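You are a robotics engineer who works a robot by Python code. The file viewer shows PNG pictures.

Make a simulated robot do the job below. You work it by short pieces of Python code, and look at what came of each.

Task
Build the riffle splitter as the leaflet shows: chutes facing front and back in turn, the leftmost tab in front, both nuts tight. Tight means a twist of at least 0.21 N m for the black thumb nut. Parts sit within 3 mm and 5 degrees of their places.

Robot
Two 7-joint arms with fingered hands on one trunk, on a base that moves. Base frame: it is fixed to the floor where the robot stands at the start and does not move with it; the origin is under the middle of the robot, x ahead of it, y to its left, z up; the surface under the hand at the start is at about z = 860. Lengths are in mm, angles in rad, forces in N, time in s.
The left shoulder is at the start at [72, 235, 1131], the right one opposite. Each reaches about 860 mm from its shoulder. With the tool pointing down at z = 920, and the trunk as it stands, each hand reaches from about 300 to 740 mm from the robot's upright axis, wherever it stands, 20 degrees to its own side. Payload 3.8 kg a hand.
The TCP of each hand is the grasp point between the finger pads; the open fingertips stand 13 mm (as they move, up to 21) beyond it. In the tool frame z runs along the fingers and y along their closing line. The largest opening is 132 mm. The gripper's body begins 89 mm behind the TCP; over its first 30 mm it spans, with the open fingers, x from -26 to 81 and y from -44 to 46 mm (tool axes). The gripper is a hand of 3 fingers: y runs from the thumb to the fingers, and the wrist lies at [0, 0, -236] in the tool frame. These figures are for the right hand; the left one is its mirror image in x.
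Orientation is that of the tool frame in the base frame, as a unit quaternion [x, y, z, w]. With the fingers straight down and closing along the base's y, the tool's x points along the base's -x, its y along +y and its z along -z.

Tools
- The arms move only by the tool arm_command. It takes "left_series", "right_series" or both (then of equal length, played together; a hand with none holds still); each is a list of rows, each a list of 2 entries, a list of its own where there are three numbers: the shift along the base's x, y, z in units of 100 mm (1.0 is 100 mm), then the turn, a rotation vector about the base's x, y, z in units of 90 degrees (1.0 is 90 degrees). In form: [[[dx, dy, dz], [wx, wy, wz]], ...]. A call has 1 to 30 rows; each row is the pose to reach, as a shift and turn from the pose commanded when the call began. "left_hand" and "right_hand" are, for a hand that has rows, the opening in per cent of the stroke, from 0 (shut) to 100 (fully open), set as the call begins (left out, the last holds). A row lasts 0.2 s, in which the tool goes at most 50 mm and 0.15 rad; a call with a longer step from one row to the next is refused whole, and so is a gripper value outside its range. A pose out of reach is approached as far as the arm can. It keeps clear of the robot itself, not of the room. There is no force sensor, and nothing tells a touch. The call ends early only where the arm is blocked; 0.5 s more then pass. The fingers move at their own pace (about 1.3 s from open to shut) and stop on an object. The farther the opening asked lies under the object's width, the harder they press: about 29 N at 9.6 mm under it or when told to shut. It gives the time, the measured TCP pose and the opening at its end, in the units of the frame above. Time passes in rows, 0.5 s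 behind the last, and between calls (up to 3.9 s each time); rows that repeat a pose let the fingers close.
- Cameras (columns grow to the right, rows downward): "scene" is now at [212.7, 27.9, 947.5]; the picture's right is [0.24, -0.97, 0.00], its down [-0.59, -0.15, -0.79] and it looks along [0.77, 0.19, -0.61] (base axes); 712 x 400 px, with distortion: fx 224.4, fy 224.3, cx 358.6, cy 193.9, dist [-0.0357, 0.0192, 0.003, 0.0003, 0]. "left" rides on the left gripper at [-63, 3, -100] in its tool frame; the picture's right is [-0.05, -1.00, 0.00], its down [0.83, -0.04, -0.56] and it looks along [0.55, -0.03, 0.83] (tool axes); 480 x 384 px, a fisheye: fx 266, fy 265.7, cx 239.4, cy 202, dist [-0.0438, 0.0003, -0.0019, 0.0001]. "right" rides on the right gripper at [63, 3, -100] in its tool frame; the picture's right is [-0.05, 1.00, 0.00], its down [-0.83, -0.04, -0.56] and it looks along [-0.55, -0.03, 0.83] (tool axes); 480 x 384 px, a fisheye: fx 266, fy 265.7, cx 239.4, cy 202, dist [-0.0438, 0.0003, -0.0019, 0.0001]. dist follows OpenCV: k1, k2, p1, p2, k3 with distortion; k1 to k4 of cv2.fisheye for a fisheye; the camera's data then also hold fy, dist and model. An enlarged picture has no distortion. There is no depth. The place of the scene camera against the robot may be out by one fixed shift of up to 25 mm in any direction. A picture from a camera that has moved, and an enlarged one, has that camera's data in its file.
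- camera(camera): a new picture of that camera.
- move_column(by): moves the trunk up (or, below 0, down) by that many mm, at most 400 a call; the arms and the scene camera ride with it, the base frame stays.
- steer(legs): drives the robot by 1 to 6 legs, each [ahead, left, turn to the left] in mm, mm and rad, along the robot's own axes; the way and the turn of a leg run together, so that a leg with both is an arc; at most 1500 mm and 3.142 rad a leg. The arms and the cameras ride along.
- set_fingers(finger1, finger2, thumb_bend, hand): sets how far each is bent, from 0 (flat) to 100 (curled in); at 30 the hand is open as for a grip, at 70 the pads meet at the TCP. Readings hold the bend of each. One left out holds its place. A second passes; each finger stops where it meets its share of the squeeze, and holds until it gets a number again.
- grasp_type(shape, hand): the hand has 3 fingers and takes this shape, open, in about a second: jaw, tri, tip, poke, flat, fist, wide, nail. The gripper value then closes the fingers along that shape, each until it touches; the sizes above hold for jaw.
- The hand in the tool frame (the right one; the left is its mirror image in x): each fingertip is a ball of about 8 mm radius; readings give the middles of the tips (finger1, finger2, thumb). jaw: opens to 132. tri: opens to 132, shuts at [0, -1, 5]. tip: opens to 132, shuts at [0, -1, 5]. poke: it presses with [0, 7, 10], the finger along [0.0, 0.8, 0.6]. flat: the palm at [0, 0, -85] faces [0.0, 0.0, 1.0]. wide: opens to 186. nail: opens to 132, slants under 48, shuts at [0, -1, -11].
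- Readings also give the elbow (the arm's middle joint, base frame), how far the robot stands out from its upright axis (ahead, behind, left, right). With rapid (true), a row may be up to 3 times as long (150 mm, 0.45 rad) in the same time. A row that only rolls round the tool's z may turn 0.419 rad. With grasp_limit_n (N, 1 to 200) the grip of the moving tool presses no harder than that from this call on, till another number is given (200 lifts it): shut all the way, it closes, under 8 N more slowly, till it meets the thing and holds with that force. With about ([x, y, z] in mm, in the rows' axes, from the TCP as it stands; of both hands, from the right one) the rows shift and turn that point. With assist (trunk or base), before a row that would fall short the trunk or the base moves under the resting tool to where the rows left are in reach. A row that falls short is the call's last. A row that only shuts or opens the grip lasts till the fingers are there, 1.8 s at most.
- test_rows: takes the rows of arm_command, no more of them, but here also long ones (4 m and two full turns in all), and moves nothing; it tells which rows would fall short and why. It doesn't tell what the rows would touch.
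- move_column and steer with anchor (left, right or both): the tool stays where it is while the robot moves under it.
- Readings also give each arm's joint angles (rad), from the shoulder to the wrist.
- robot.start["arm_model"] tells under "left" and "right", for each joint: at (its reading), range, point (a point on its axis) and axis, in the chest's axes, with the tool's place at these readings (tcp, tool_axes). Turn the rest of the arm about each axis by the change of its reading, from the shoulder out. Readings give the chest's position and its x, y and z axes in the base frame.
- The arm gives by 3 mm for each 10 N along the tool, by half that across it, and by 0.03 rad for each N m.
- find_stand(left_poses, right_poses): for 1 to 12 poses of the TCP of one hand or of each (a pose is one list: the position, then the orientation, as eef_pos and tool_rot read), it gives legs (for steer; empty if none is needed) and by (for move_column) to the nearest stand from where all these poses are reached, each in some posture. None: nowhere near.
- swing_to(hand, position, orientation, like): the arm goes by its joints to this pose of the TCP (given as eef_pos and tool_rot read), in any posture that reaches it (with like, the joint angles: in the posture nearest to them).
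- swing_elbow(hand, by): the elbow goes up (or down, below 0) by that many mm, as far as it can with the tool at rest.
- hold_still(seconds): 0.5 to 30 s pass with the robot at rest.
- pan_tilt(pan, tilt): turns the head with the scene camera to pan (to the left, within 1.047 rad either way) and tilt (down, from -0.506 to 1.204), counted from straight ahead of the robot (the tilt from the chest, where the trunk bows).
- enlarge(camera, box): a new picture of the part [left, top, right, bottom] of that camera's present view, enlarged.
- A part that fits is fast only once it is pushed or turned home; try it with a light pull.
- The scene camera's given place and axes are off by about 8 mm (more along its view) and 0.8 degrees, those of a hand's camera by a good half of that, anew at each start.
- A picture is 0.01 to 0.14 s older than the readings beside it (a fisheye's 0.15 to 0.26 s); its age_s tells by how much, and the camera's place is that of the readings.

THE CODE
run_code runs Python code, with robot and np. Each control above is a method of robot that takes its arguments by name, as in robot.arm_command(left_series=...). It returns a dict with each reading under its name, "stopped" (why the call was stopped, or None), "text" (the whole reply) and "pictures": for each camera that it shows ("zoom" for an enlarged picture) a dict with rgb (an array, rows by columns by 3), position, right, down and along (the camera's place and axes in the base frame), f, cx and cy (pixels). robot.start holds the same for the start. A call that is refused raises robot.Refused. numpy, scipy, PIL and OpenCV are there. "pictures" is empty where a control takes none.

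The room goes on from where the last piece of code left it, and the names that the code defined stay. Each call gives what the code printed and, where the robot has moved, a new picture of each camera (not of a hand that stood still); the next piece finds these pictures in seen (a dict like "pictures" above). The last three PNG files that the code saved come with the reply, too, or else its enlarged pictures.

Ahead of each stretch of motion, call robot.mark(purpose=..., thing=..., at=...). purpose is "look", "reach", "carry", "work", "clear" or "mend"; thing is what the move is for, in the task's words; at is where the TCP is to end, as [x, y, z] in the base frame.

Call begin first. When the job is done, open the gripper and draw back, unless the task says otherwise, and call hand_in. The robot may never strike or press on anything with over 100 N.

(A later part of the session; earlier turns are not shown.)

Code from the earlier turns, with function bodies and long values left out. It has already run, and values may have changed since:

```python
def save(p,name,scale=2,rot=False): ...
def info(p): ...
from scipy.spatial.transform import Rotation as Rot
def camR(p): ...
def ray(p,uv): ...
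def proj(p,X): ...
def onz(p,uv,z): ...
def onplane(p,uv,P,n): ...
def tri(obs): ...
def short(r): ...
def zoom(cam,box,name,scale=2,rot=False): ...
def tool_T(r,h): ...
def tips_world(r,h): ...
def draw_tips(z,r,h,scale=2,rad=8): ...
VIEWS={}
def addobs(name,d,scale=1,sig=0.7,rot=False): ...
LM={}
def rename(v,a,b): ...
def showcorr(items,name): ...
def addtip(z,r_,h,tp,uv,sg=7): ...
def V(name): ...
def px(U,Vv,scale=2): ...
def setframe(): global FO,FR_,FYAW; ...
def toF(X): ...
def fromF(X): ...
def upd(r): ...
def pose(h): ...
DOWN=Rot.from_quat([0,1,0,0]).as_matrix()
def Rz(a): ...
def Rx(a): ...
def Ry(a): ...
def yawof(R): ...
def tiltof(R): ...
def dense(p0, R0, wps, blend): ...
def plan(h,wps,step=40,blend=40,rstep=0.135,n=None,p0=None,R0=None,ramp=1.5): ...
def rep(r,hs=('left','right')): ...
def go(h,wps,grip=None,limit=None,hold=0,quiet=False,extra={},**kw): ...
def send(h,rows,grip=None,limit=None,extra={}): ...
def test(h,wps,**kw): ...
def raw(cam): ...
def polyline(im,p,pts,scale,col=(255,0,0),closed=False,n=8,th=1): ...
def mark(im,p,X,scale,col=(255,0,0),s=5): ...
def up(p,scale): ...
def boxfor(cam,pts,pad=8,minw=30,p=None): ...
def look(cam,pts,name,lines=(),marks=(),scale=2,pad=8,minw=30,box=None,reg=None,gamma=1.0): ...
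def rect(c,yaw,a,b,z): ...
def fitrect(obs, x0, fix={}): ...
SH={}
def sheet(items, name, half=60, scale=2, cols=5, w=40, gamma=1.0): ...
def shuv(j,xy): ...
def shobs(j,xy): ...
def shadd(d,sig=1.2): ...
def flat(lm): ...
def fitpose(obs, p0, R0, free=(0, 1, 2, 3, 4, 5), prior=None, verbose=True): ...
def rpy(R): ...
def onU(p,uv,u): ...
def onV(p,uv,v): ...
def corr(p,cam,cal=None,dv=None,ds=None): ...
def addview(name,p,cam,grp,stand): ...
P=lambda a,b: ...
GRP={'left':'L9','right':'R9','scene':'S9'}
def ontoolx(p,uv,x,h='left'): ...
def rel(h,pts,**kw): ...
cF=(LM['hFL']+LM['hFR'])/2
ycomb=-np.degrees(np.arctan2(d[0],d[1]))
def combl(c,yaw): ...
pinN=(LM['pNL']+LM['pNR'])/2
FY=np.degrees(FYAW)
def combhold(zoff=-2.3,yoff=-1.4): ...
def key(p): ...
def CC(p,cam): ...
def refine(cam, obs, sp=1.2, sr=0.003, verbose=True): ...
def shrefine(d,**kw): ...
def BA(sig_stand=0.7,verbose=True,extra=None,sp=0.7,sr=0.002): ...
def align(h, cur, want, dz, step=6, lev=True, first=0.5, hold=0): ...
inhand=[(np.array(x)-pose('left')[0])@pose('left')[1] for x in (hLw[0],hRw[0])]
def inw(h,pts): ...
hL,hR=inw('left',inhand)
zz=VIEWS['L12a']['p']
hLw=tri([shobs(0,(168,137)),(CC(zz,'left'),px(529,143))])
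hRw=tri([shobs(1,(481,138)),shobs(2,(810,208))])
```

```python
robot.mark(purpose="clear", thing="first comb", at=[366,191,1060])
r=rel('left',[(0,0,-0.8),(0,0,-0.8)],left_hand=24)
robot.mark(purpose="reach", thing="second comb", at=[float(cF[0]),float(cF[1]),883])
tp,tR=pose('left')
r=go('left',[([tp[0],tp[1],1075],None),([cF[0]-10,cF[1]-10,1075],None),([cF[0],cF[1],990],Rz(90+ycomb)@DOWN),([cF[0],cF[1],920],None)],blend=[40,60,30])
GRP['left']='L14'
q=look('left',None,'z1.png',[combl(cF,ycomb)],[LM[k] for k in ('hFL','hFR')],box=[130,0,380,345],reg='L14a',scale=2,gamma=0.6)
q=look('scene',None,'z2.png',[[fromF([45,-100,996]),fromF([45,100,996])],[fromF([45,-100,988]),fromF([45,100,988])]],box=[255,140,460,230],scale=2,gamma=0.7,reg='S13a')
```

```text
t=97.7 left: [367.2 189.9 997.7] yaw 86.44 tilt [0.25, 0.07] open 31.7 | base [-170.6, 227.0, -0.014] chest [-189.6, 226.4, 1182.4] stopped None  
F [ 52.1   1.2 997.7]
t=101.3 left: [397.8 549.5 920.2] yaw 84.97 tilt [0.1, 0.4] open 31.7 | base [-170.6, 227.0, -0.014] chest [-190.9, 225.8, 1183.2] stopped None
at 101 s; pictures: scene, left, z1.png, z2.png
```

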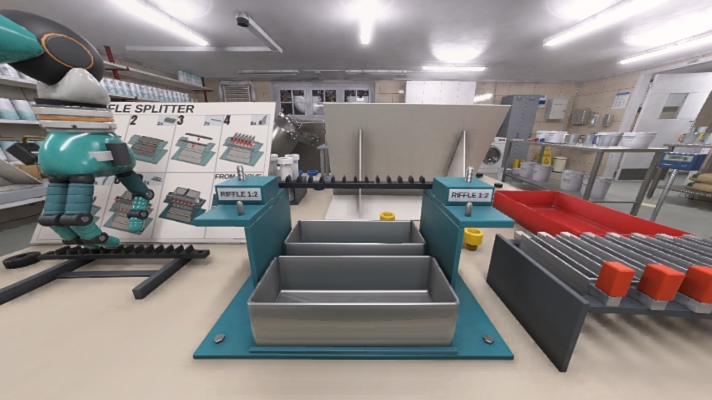

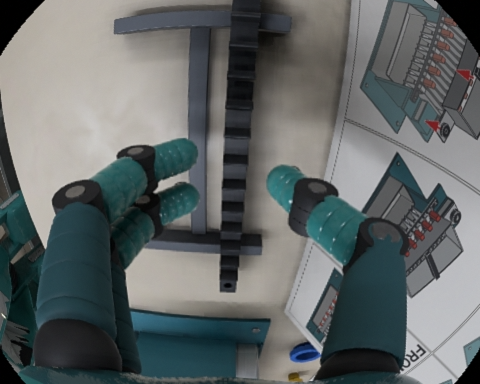

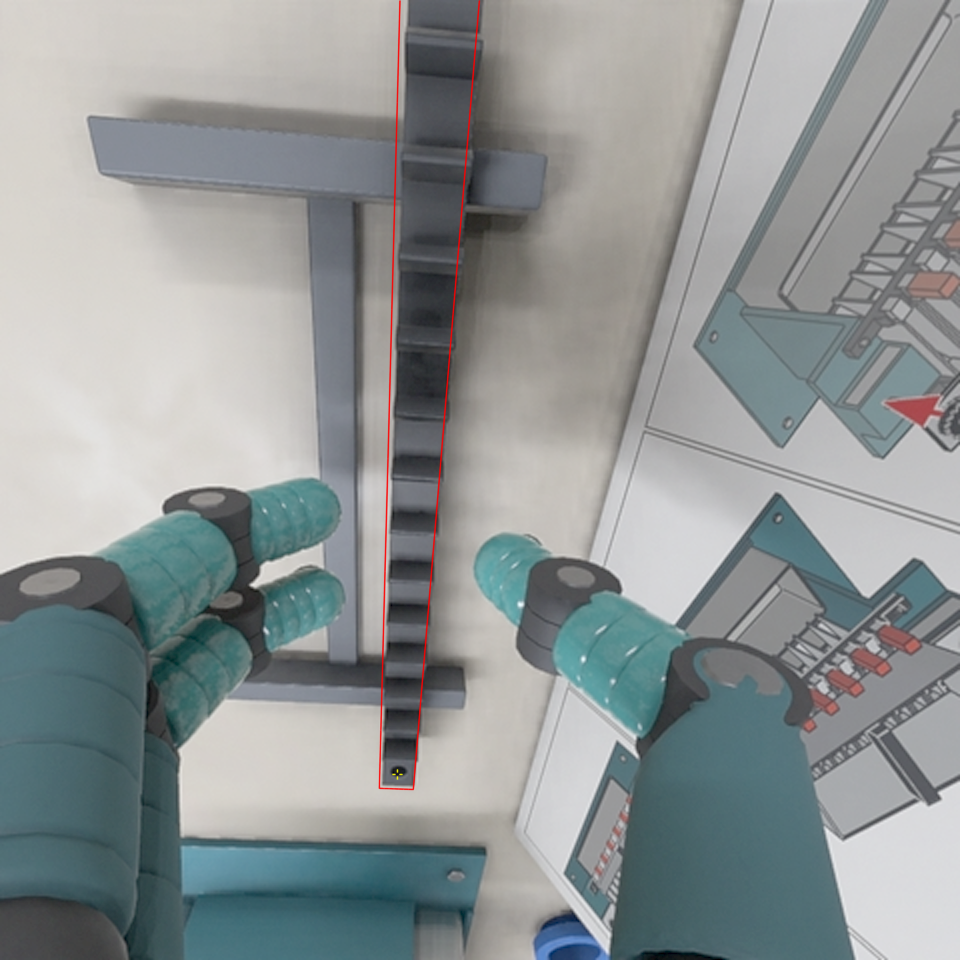

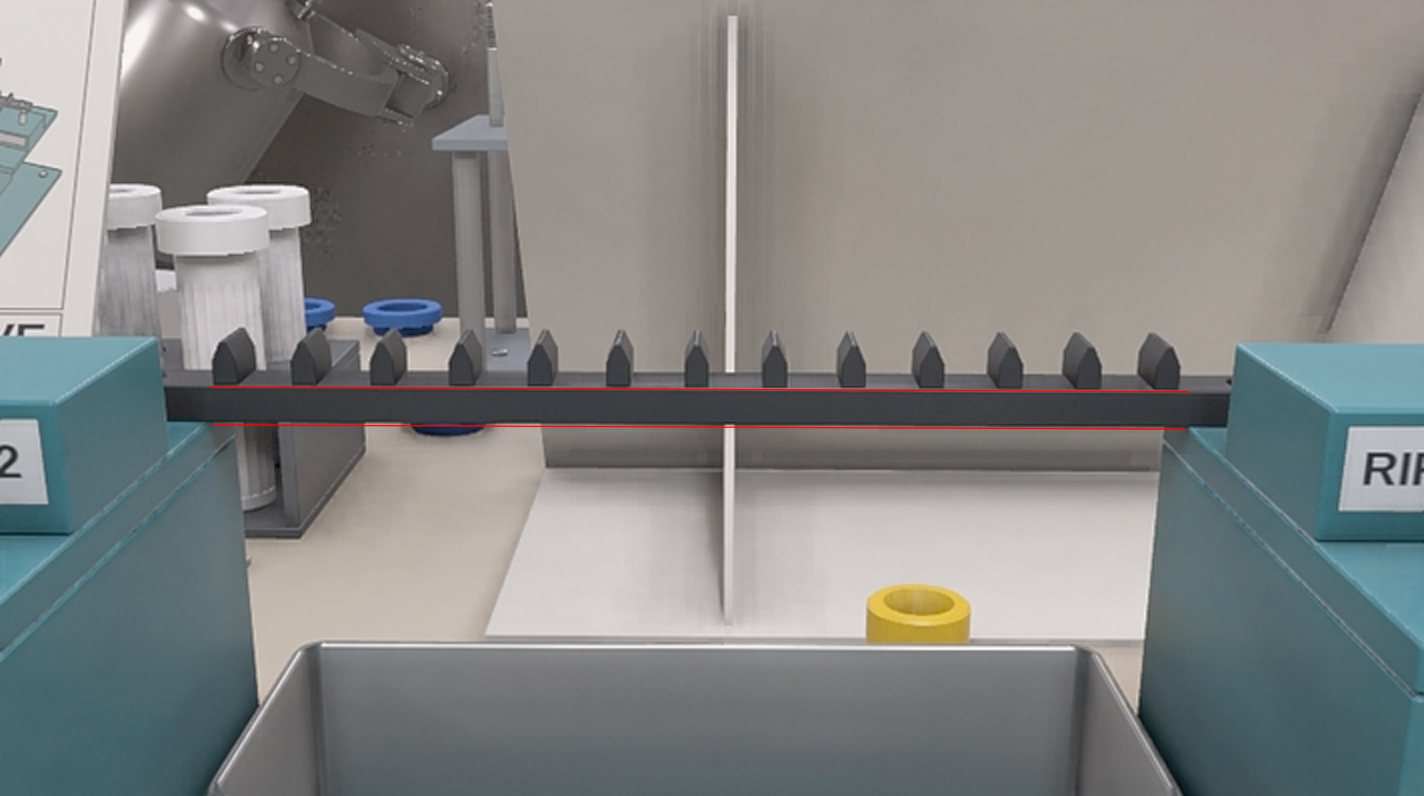

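```python
r=go('left',[([cF[0],cF[1]+0.5,883.3],Rz(90+ycomb+0.5)@DOWN)],step=20)
r=upd(robot.arm_command(left_series=[[[0,0,0],[0,0,0]]],left_hand=0,grasp_limit_n=18)); rep(r,('left',)); print(r['left_fingertips'])
assert 7<r['left_opening']<14
robot.mark(purpose="carry", thing="second comb", at=[float(pinN[0]),float(pinN[1]),998])
tp,tR=pose('left'); tg=fromF([-52-0.7,0,0])
r=go('left',[([tp[0]-3,tp[1],1065],None),([tg[0],tg[1],1065],Rz(90+FY+1)@DOWN),([tg[0],tg[1],1017],None)],blend=[70,35],step=38)
GRP['left']='L15'; GRP['scene']='S15'
print(toF(pose('left')[0]),r['left_fingertips'])
hL,hR=combhold(-2.3,-0.7)
sheet([('scene',('hL',hL)),('scene',('hR',hR)),('left',('hR',hR)),('scene','pNL'),('scene','pNR'),('left','sR')],'z1.png',half=100,cols=3,gamma=0.6)
q=look('left',None,'z2.png',marks=[LM['bNL'],LM['pNL'],hL],box=[60,0,420,60],reg='L15a',scale=2,gamma=0.6)
```

```text
t=102.5 left: [397.6 547.3 881.8] yaw 85.06 tilt [-0.09, -0.24] open 31.7 | base [-170.6, 227.0, -0.014] chest [-190.8, 225.8, 1183.2] stopped None  
t=104.0 left: [397.6 547.4 881.6] yaw 85.06 tilt [-0.09, -0.24] open 9.7 | base [-170.6, 227.0, -0.014] chest [-190.7, 225.8, 1183.2] stopped None  
[[-11.9, 12.6, 5.1], [12.1, 12.3, 5.2], [0.1, -13.5, 4.0]]
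t=107.9 left: [ 262.   196.1 1018.9] yaw 85.70 tilt [0.08, 0.08] open 10.6 | base [-170.6, 227.0, -0.014] chest [-190.0, 225.8, 1182.6] stopped None  
[ -53.3   -2.3 1018.9] [[-11.9, 12.6, 5.1], [12.4, 11.4, 4.8], [-0.5, -12.8, 2.9]]
at 108 s; pictures: scene, left, z1.png, z2.png
```

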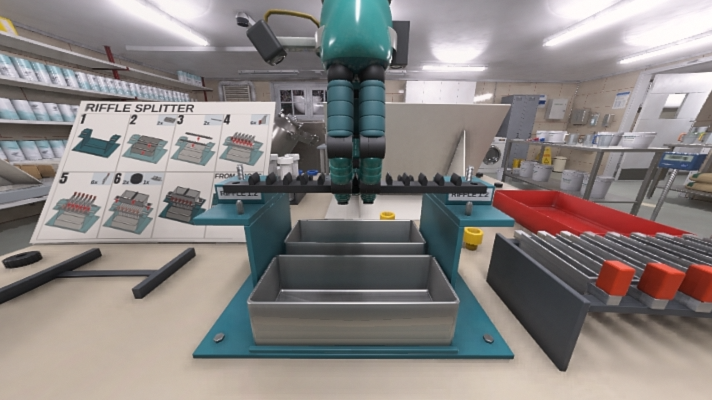

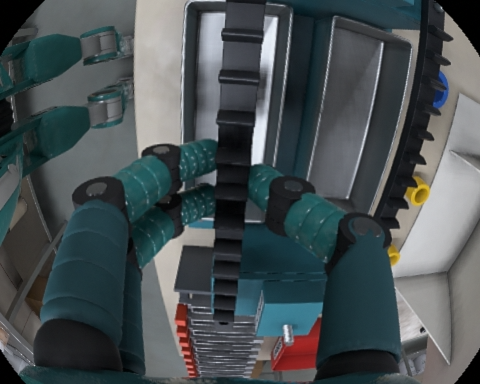

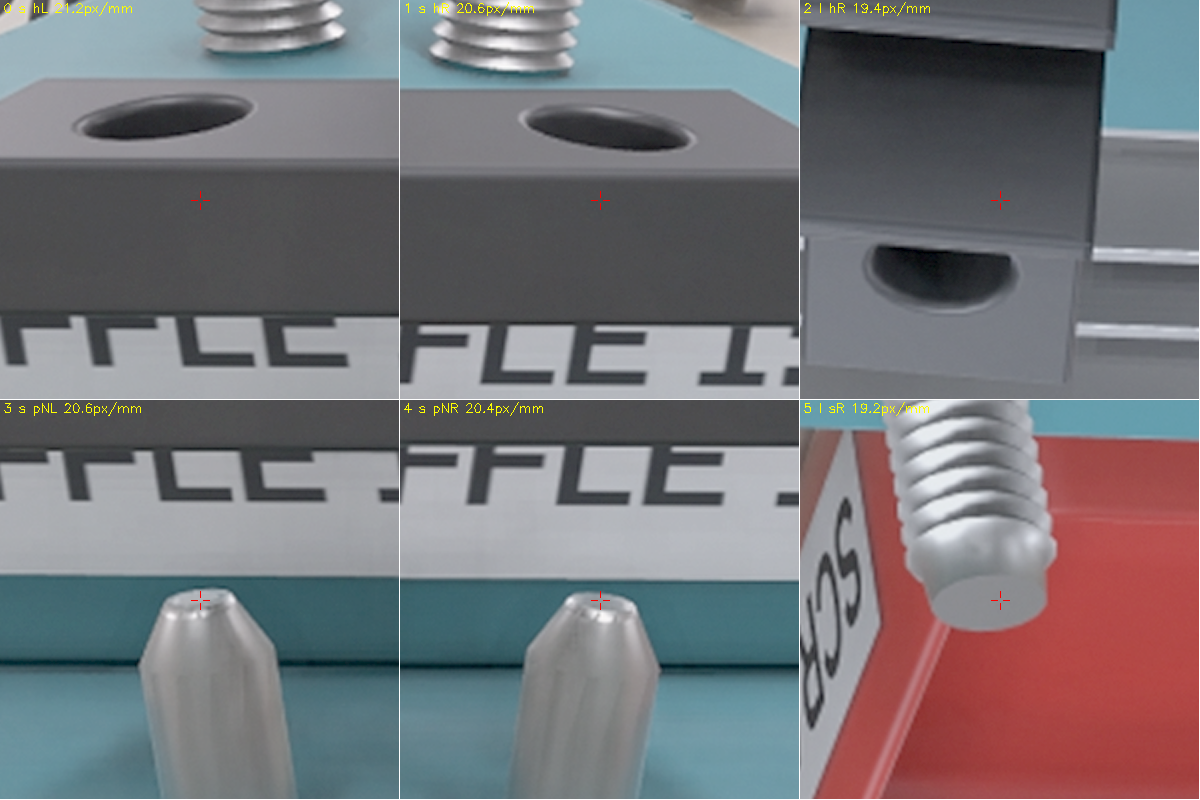

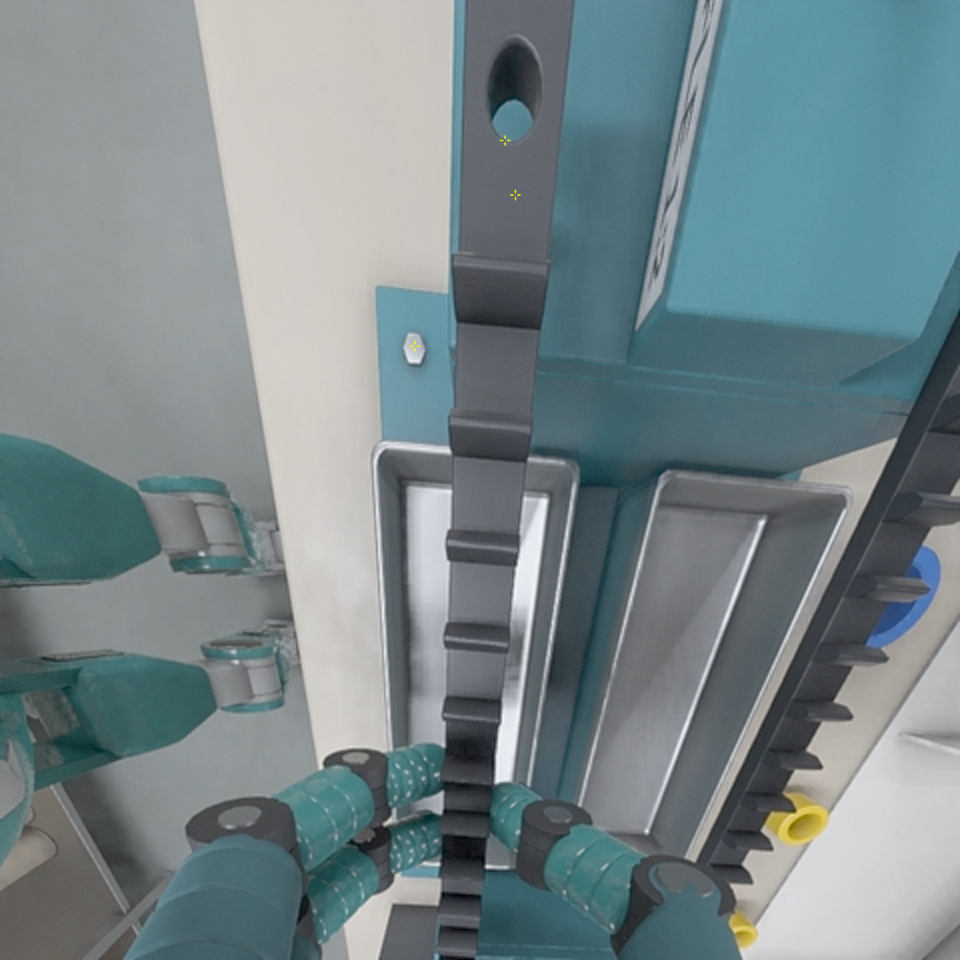

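```python
zz=VIEWS['L15a']['p']
refine('left',[(SH[5]['z'],LM['sR'],shuv(5,(988,603))),(zz,LM['bNL'],px(414,349)),(zz,LM['y3'],px(803,824)),(zz,LM['cNL'],px(376,286))])
shrefine({3:(198,602),4:(602,605)})
hLw=tri([shobs(0,(165,117)),(CC(zz,'left'),px(514,90))]); hRw=tri([shobs(1,(608,127)),shobs(2,(942,269))])
print('holes',toF(hLw[0]),hLw[1],toF(hRw[0]),hRw[1],'pins',toF(LM['pNL']),toF(LM['pNR']))
```

```text
refine left [ 0.3 -0.2  0.9] [ 1.5 -0.8 -0.5] res [0.78, 0.4, 0.7, 0.28]
refine scene [ 0.2 -0.   0.1] [-0.5 -0.1  0.2] res [0.02, 0.02]
holes [ -53.2  113.8 1020.8] [0.3, 0.3] [ -53.1 -115.  1021.3] [0.3, 0.3] pins [ -52.   114.3 1002.3] [ -52.  -114.3 1002.3]
at 108 s; pictures: none, as the robot has not moved
```

```python
r=rel('left',[(1.15,0.6,z) for z in (-2,-6,-10,-14,-18,-22,-25)])
q=look('scene',None,'z1.png',[[fromF([-59,-120,996]),fromF([-59,120,996])],[fromF([-59,-120,988]),fromF([-59,120,988])]],box=[205,150,505,250],scale=2,gamma=0.7)
```

```text
t=109.6 left: [262.3 198.2 995.2] yaw 85.70 tilt [0.08, -0.08] open 10.9 | base [-170.6, 227.0, -0.014] chest [-190.4, 226.0, 1182.7] stopped None  
F [-53.2  -0.2 995.2]
at 110 s; pictures: scene, left, z1.png
```

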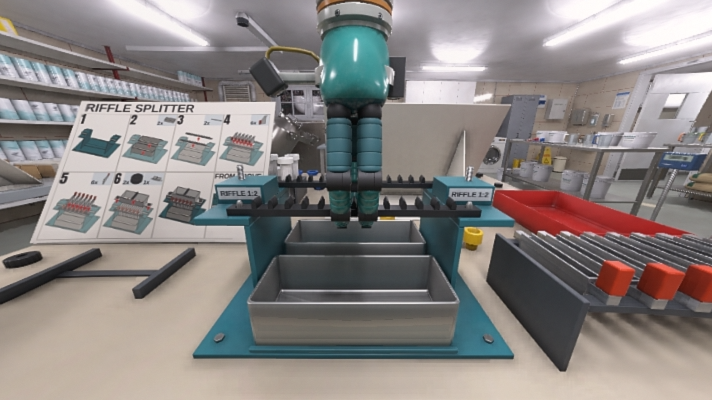

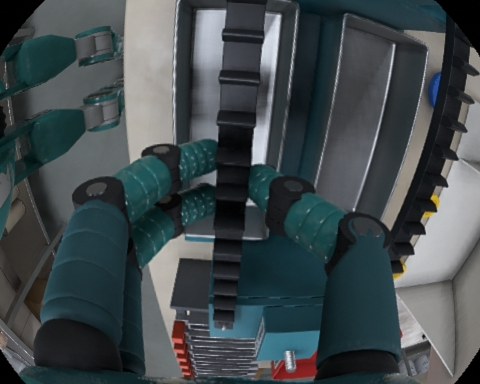

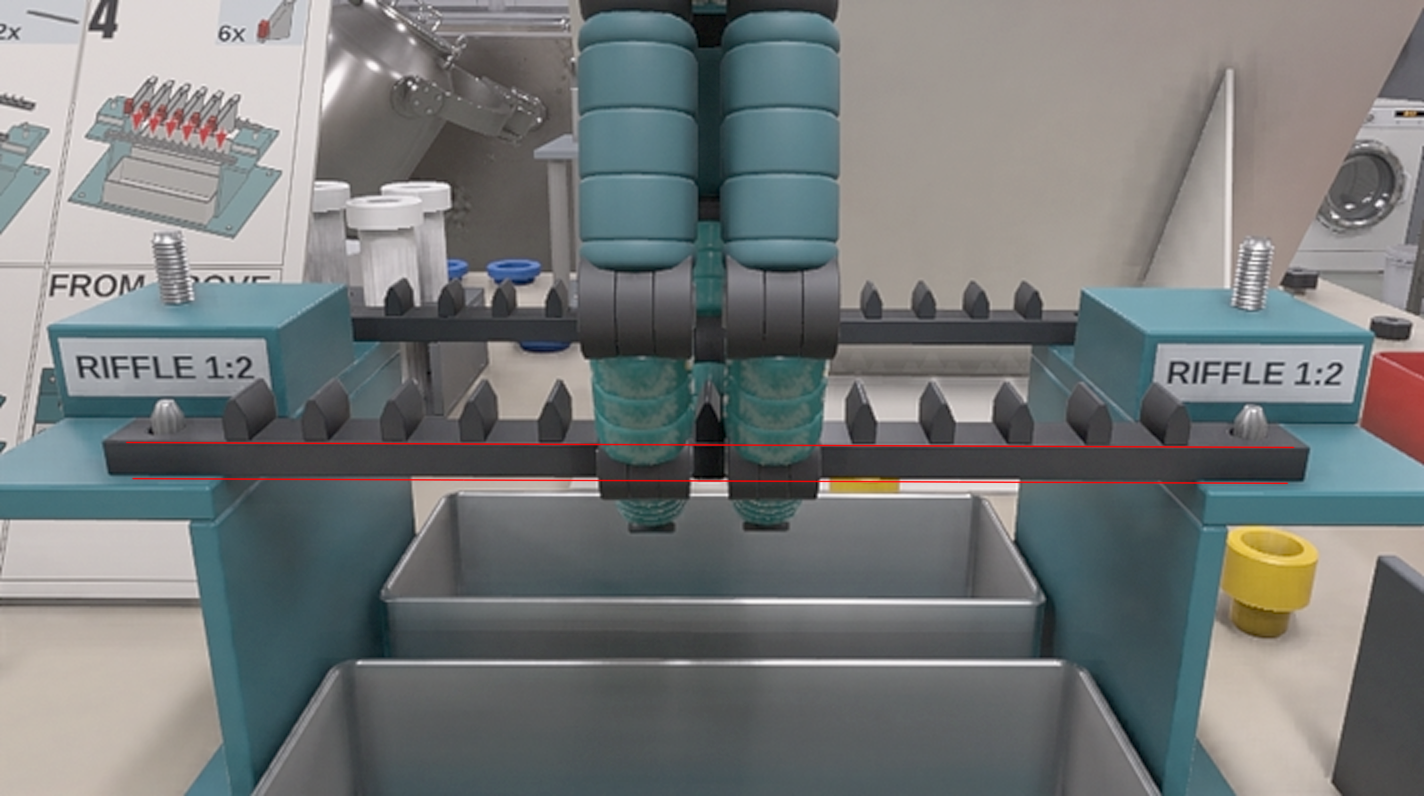

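```python
robot.mark(purpose="clear", thing="second comb", at=[335,470,1100])
tp,tR=pose('left')
rows=[[[0,0,-0.005],[0,0,0]]]*2+plan('left',[([tp[0],tp[1],1085],None),([335,470,1100],Rz(84.7)@DOWN)],step=40,blend=40)
r=send('left',rows,grip=26); rep(r)
GRP={'left':'L16','right':'R16','scene':'S16'}
q=look('right',None,'z1.png',box=[170,100,310,205],reg='R16a',scale=2.5)
q=look('right',None,'z2.png',box=[35,100,185,205],reg='R16b',scale=2.5)
q=look('scene',None,'z3.png',box=[480,215,711,345],reg='S16a',scale=2)
```

```text
t=113.4 left: [ 336.9  469.8 1099.9] yaw 85.06 tilt [-0.39, 0.26] open 35.2 | right: [ 152.8  -67.4 1159.9] yaw -0.92 tilt [-0.0, -0.11] open 131.9 | base [-170.6, 227.0, -0.014] chest [-189.7, 226.0, 1182.4] stopped None
at 113 s; pictures: scene, left, z1.png, z2.png, z3.png
```

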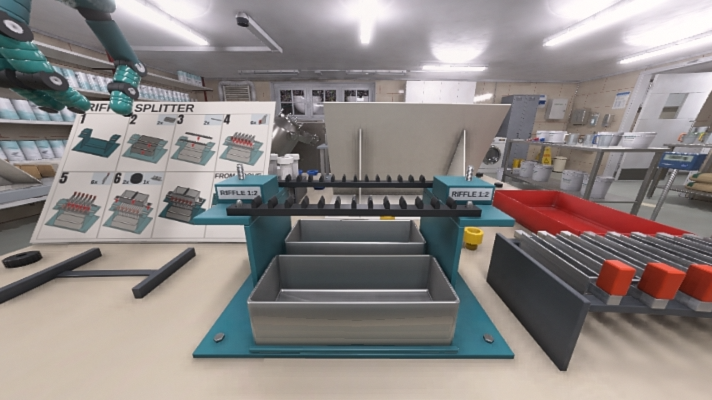

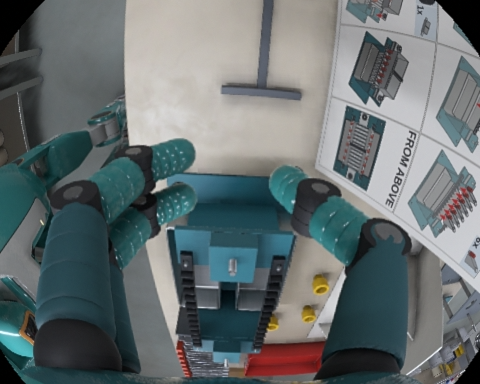

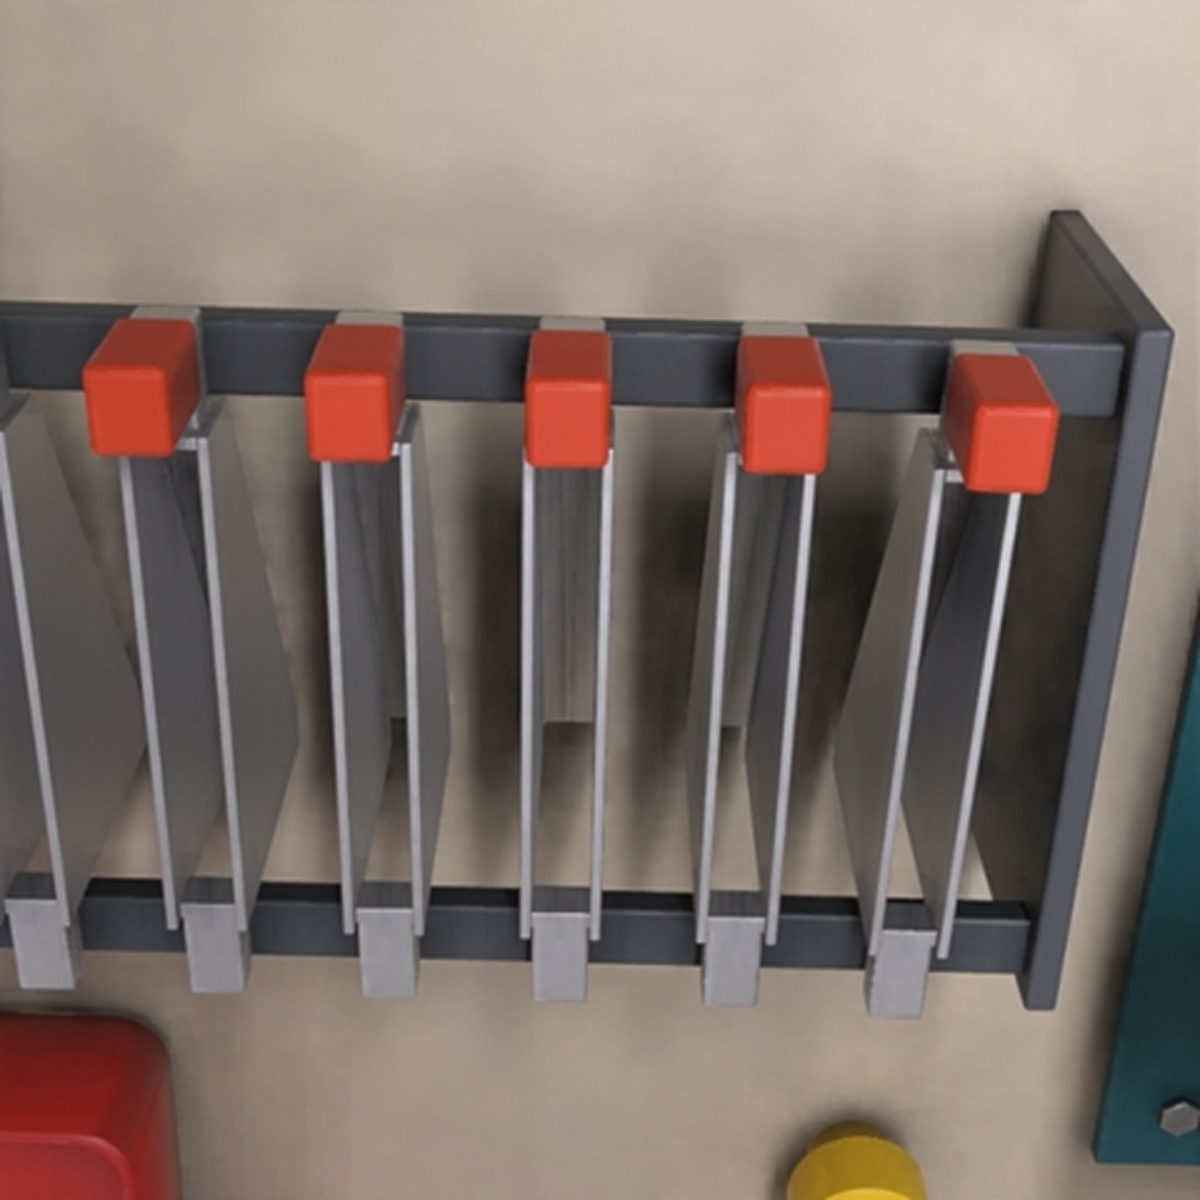

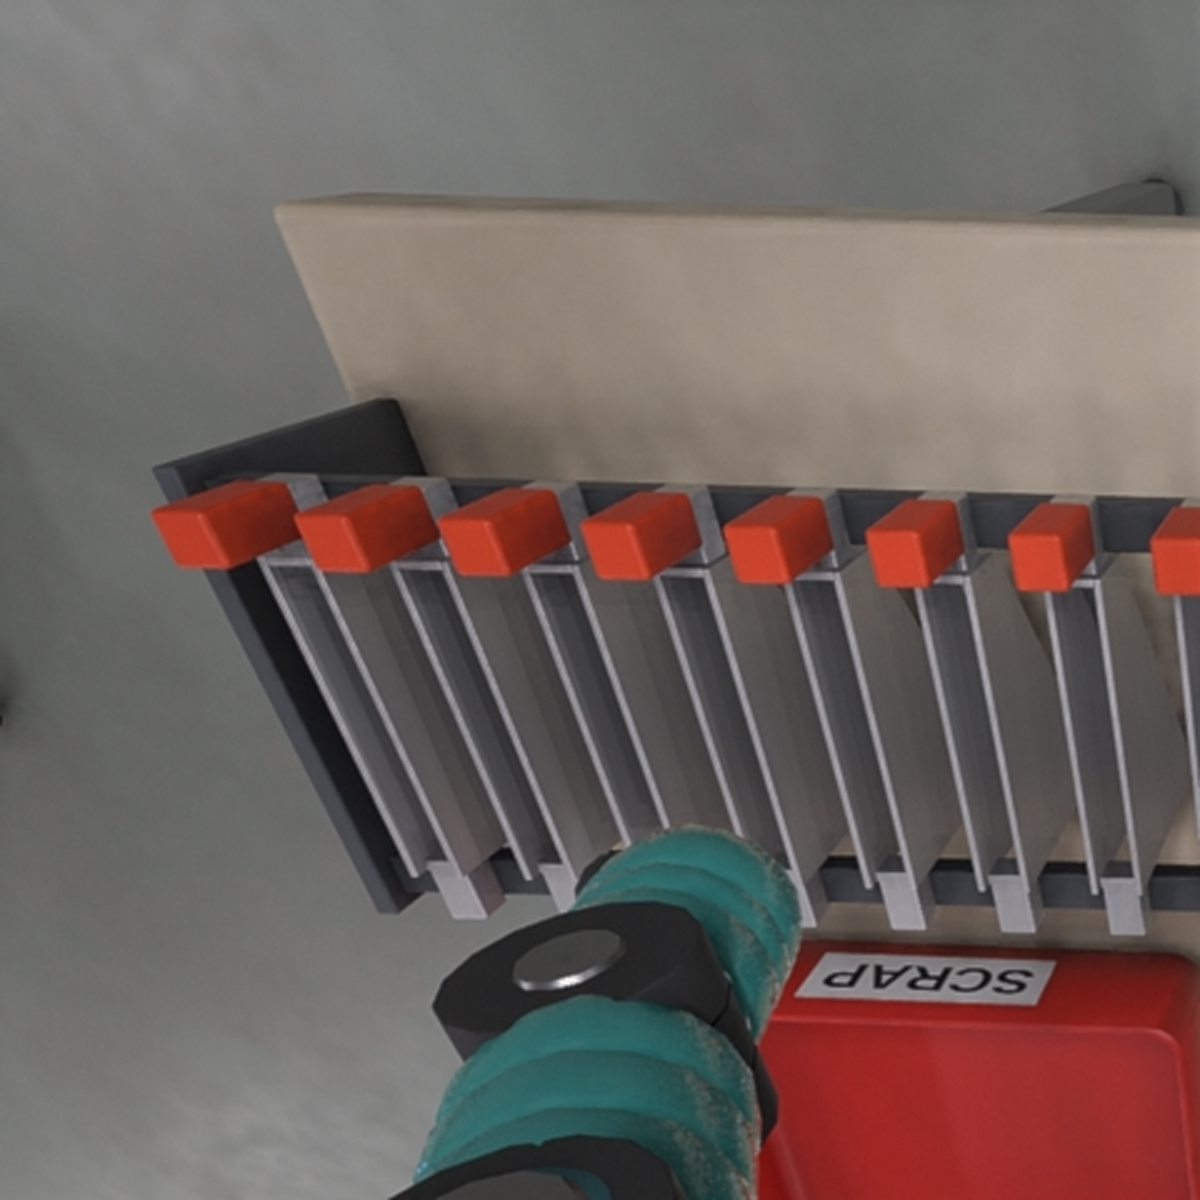

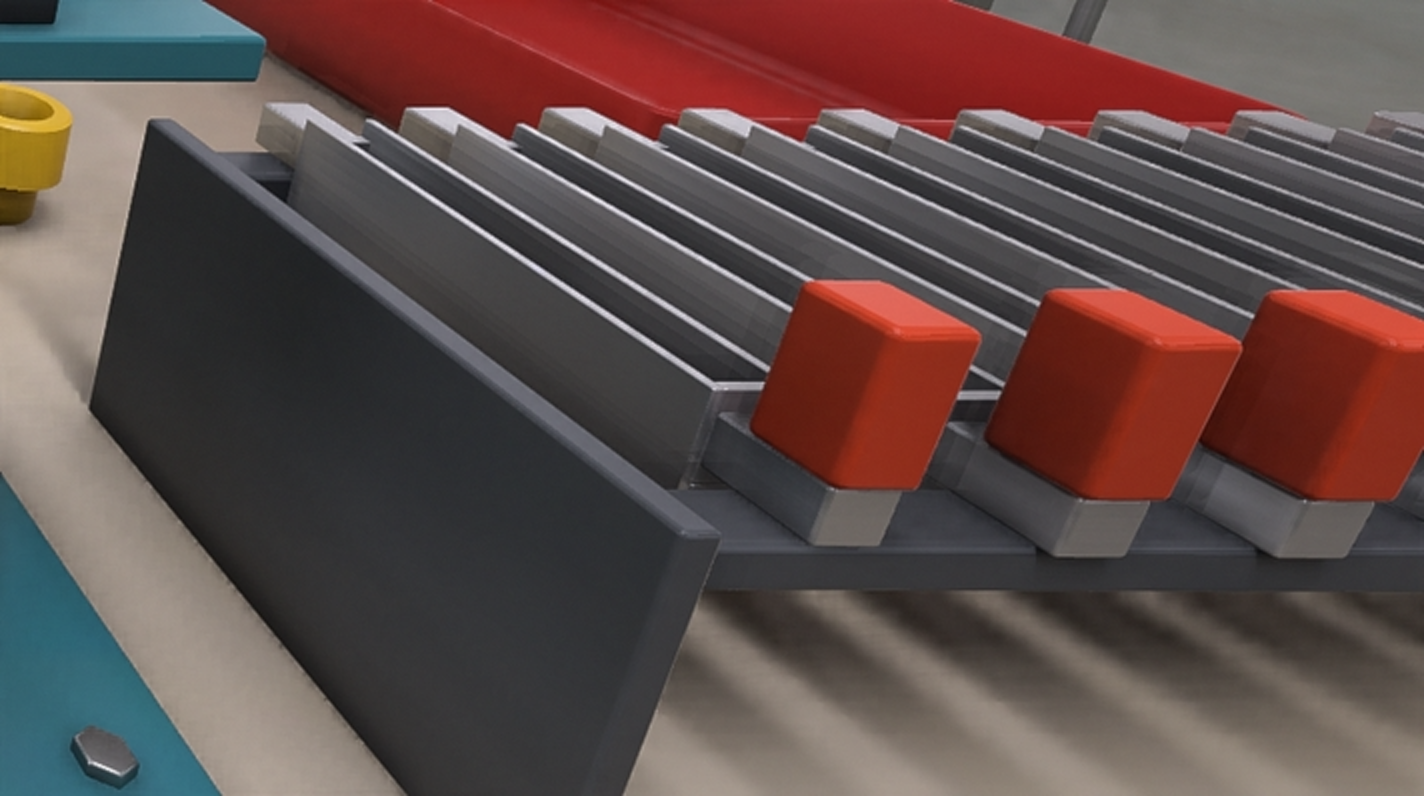

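```python
A=CC(VIEWS['R16a']['p'],'right'); B=CC(VIEWS['S16a']['p'],'scene'); A2=CC(VIEWS['R16b']['p'],'right')
def T2(a,b): 
    X,e=tri([(A,P(*a)),(B,px(*b))]); return toF(X),e
for nm,a,b in [('tab NL',(1060,405),(893,334)),('tab NR',(977,403),(983,336)),('tab FL',(1047,493),(804,281)),('tab FR',(964,490),(886,281)),('tab2 NL',(831,388),(1151,346)),('tab2 NR',(747,386),(1243,347)),('lug bottom NL',(1016,343),(808,545)),('lug bottom NR',(952,341),(879,545)),('farlug FL',(921,1018),(266,103)),('farlug FR',(870,1016),(305,103)),('plate far L',(946,957),(305,120)),('plate far R',(871,953),(369,119)),('rack wall top near L',(1173,332),(682,535)),('rack wall top far L',(1055,1009),(148,122))]: print(nm,T2(a,b))
```

```text
tab NL (array([-108.7, -213. ,  965.1]), [0.2, 0.2])
tab NR (array([-108.8, -224.8,  965.1]), [0.0, 0.0])
tab FL (array([ -96.6, -213.4,  965.6]), [0.3, 0.3])
tab FR (array([ -96.6, -225.2,  965.5]), [0.2, 0.2])
tab2 NL (array([-110.3, -245.5,  964.7]), [0.0, 0.0])
tab2 NR (array([-110.4, -257.3,  964.7]), [0.1, 0.1])
lug bottom NL (array([-107.9, -213.7,  930.3]), [0.3, 0.3])
lug bottom NR (array([-108. , -223.6,  930.4]), [0.3, 0.3])
farlug FL (array([  11.5, -216.2,  939.8]), [0.1, 0.1])
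farlug FR (array([  11.7, -225.3,  939.5]), [0.1, 0.1])
plate far L (array([  -3.6, -213.7,  943.1]), [0.1, 0.1])
plate far R (array([  -4.1, -227.1,  943.5]), [0.2, 0.2])
rack wall top near L (array([-111.5, -191. ,  935.1]), [0.2, 0.2])
rack wall top far L (array([  11.9, -190.7,  934.8]), [0.2, 0.2])
at 113 s; pictures: none, as the robot has not moved
```

```python
print('rails',[toF(onz(A,P(*u),930.3))[0].round(1) for u in ((880,335),(880,410),(820,910),(820,966))])
print('chute1 right plate',[onV(A,P(*u),v) for u,v in (((833,765),-226.6),((922,428),-226.2),((936,470),-226.2),((871,953),-227.1),((868,975),-227.1))])
print('chute5 left plate',[onV(A,P(*u),-341.5) for u in ((298,738),(222,397),(207,439),(247,931))], toF(onz(A,P(207,439),943.3)),toF(onz(A,P(247,931),943.3)))
print('chute3', [toF(onz(A,P(*u),z)) for u,z in (((523,462),943.3),((613,450),943.3),((520,939),943.3),((601,940),943.3),((531,912),939),((589,913),939),((534,1000),939),((587,1001),939),((526,380),965.3),((611,383),965.3),((526,467),965.3),((610,469),965.3))])
print('scene chute1',[onV(B,px(*u),-212.3) for u in ((715,384),(690,487),(305,120),(288,205))],[onV(B,px(*u),-214) for u in ((720,413),(702,468),(830,490),(808,545))])
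tabs=[(1012,448),(786,431),(568,424),(348,418),(126,412)]; fars=[(899,973),(733,960),(560,956),(386,953),(214,948)]
TAB=[toF(onz(A,P(*u),965.3)) for u in tabs]; FAR=[toF(onz(A,P(*u),939)) for u in fars]
for t_,f_ in zip(TAB,FAR): print(t_,f_,np.degrees(np.arctan2(f_[1]-t_[1],f_[0]-t_[0])).round(2))
for u in [(1033,562),(894,557),(756,554),(616,550),(474,546),(333,542),(190,539)]: print(toF(onz(A2,P(*u),965.3)),end=' ')
q=look('scene',None,'z1.png',box=[285,165,425,225],reg='S16b',scale=2,gamma=0.6)
q=look('left',None,'z2.png',box=[170,235,295,360],reg='L16b',scale=2,gamma=0.6)
```

```text
rails [np.float64(-108.4), np.float64(-96.7), np.float64(-5.1), np.float64(6.9)]
chute1 right plate [array([  -1.1, -226.6,  863.6]), array([ -93.1, -226.1,  927.2]), array([ -92.4, -226.1,  945.2]), array([  -4. , -227.1,  942.9]), array([   0.9, -227.1,  942.5])]
chute5 left plate [array([   5.5, -341.5,  843.8]), array([ -88.6, -341.4,  906.8]), array([ -86.9, -341.4,  923.4]), array([   7.6, -341.5,  921.8])] [ -93.5 -337.7  943.3] [  -5.6 -337.5  943.3]
chute3 [array([ -91.2, -289.3,  943.3]), array([ -93.5, -275.6,  943.3]), array([  -5.3, -289.4,  943.3]), array([  -5.5, -275.1,  943.3]), array([  -8.4, -287.6,  939. ]), array([  -8.5, -277.3,  939. ]), array([  10.3, -286.9,  939. ]), array([  10.2, -277.2,  939. ]), array([-110.4, -288.3,  965.3]), array([-110.3, -276.4,  965.3]), array([ -98. , -288.2,  965.3]), array([ -98. , -276.1,  965.3])]
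scene chute1 [array([ -92.1, -212.2,  944.6]), array([ -93.7, -212.2,  927.4]), array([  -5.3, -212.3,  944. ]), array([  -6.3, -212.3,  924.3])] [array([ -92.6, -213.9,  939.9]), array([ -92.9, -213.9,  930.2]), array([-108. , -213.9,  939.5]), array([-108.1, -213.9,  930.1])]
[-102.7 -219.1  965.3] [   2.5 -221.   939. ] -1.05
[-104.2 -251.4  965.3] [   0.6 -251.1  939. ] 0.13
[-104.4 -282.3  965.3] [   0.7 -282.3  939. ] -0.01
[-104.4 -313.4  965.3] [   1.  -313.6  939. ] -0.11
[-104.4 -344.7  965.3] [   0.8 -344.5  939. ] 0.14
[-104.6 -376.7  965.3] [-104.9 -407.2  965.3] [-104.8 -437.5  965.3] [-104.8 -468.2  965.3] [-104.8 -499.2  965.3] [-104.9 -530.   965.3] [-104.7 -561.3  965.3]
at 113 s; pictures: z1.png, z2.png
```

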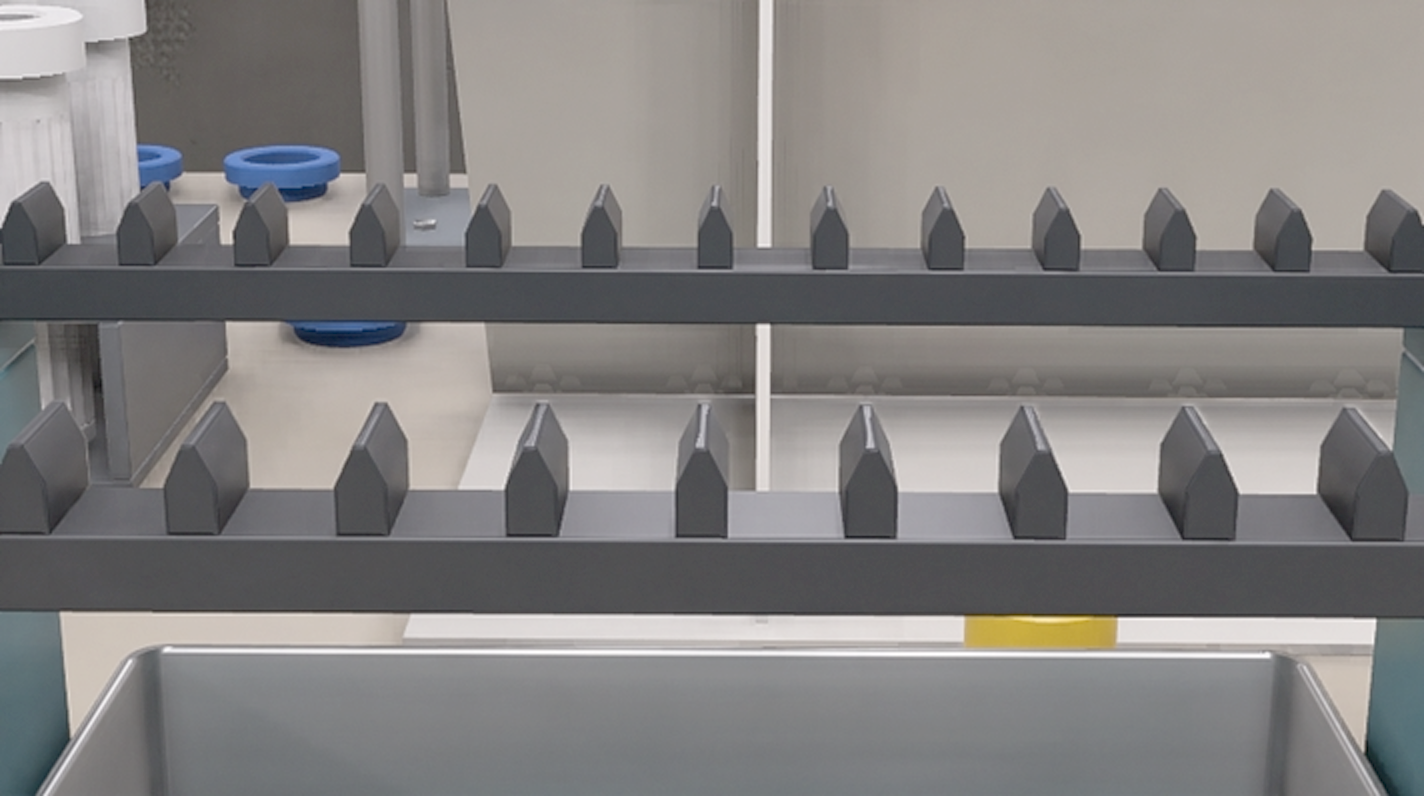

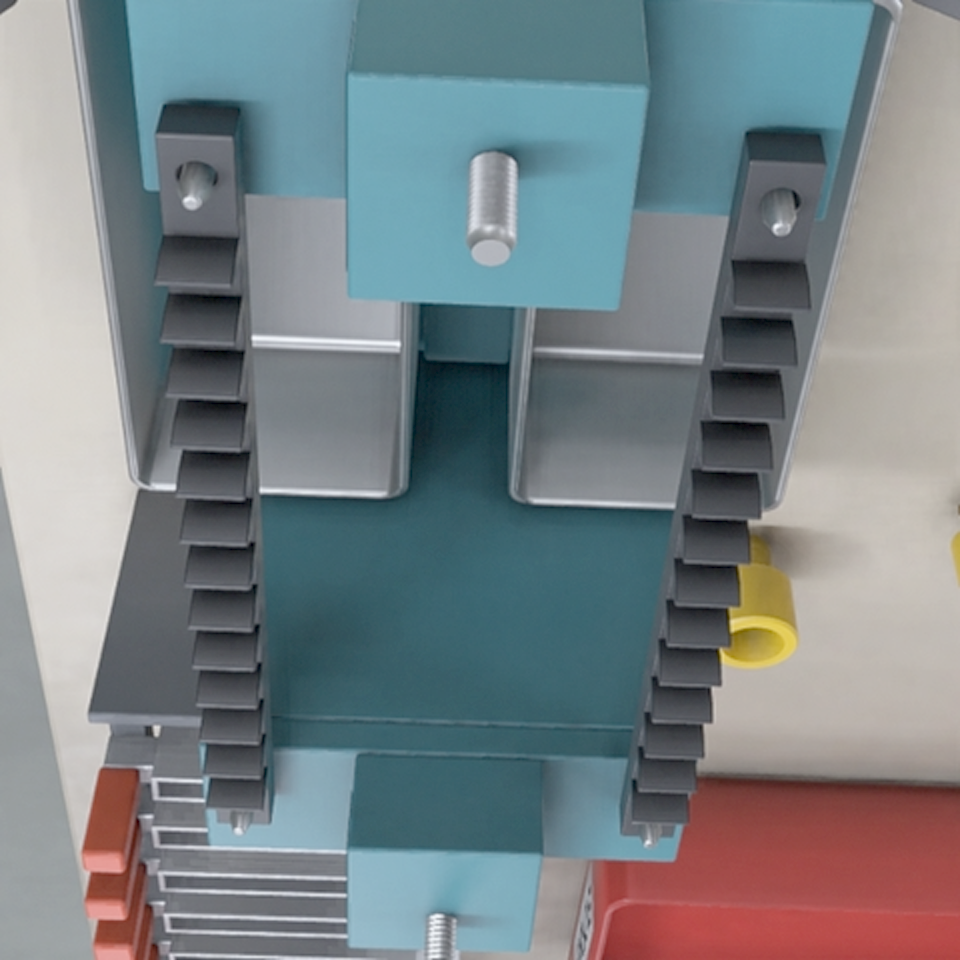

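```python
t1=fromF(TAB[0]); print(t1)
robot.mark(purpose="reach", thing="first chute", at=[float(t1[0]),float(t1[1]),960])
r=upd(robot.grasp_type(shape='tip',hand='right')); print(r['right_shape'],r['right_opening'],r['right_bend'],r['right_fingertips']); print(r['text'][-300:])
for y in (111,59,-69,-121):
    rows=plan('right',[([t1[0],t1[1],1060],Rz(y)@DOWN),([t1[0],t1[1],962],None)]); print(y,robot.test_rows(right_series=rows)['text'].split('\n')[0])
```

```text
[192.9 -15.2 965.3]
tip 131.9 [30.0, 30.0, 30.0] [[11.7, 73.5, 5.6], [-13.0, 74.7, 4.8], [0.1, -74.3, 4.2]]
 1416.8]
trunk travel left (down, up): [-481.0, 1.0]
robot x, y, heading: [-170.6, 227.0, -0.014]
stands out: [573.0, 280.0, 499.0, 530.0]
chest position: [-189.6, 225.9, 1182.4]
chest axes: [[0.992, -0.0163, -0.1251], [0.0164, 0.9999, 0.0], [0.1251, -0.0021, 0.9921]]
head pan, tilt: [-0.089, 0.298]
111 every row is in reach
59 every row is in reach
-69 every row is in reach
-121 every row is in reach
at 114 s; pictures: scene
```

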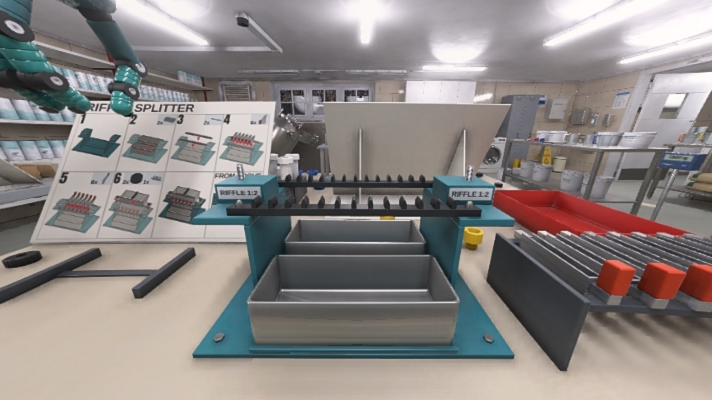

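```python
FY=np.degrees(FYAW); PHI=61.4
def tabpose(tabF,cyaw,z,off=(6,0.5)):
    R=Rz(FY+cyaw+PHI)@DOWN; p=fromF([tabF[0],tabF[1],z])-R@np.array([off[0],off[1],0]); return p,R
p,R=tabpose(TAB[0],-1.05,985)
r=go('right',[(p+[0,0,60],R),(p,None)],grip=18,blend=50); print(r['right_fingertips'],r['right_bend'],r['right_joint angles'],r['right_elbow'],r["right joints allow a turn about the tool's z of"])
GRP={'left':'L17','right':'R17','scene':'S17'}
# chute model: origin at the tab top centre, a along the chute, b to its left
def boxl(a0,a1,b,z0,z1):
    t=[[a0,-b,z1],[a1,-b,z1],[a1,b,z1],[a0,b,z1],[a0,-b,z1]]; return [t,[[x,y,z0] for x,y,_ in t]]+[[[x,y,z0],[x,y,z1]] for x,y,_ in t[:4]]
CH=boxl(-6.1,6.1,6,-26,0)[:1]+boxl(-6.1,6.1,6,-26,0)[2:]+boxl(96.3,115,5,-35,-26)+[[[11,s*7.1,-38],[11,s*7.1,-22],[99,s*7.1,-22],[99,s*7.1,-90]] for s in (1,-1)]
def chute_lines(p,R): return [np.array(l,float)@R.T+p for l in CH]
c1=(fromF([TAB[0][0],TAB[0][1],965.3]),Rz(FY-1.05))
q=look('right',None,'z1.png',chute_lines(*c1),box=[90,70,300,260],reg='R17a',scale=2.5)
```

```text
t=116.8 right: [197.  -10.8 984.9] yaw 54.87 tilt [0.05, 0.15] open 22.3 | base [-170.6, 227.0, -0.014] chest [-189.7, 226.0, 1182.6] stopped None  
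[[11.9, 19.2, 5.2], [-12.3, 19.4, 5.2], [0.6, -21.4, 4.2]] [63.0, 63.0, 63.0] [-0.876, 2.56, 0.949, 1.99, 2.028, -1.047, -1.625] [15.6, -204.7, 1359.9] [4.538, -1.396]
at 117 s; pictures: scene, right, z1.png
```

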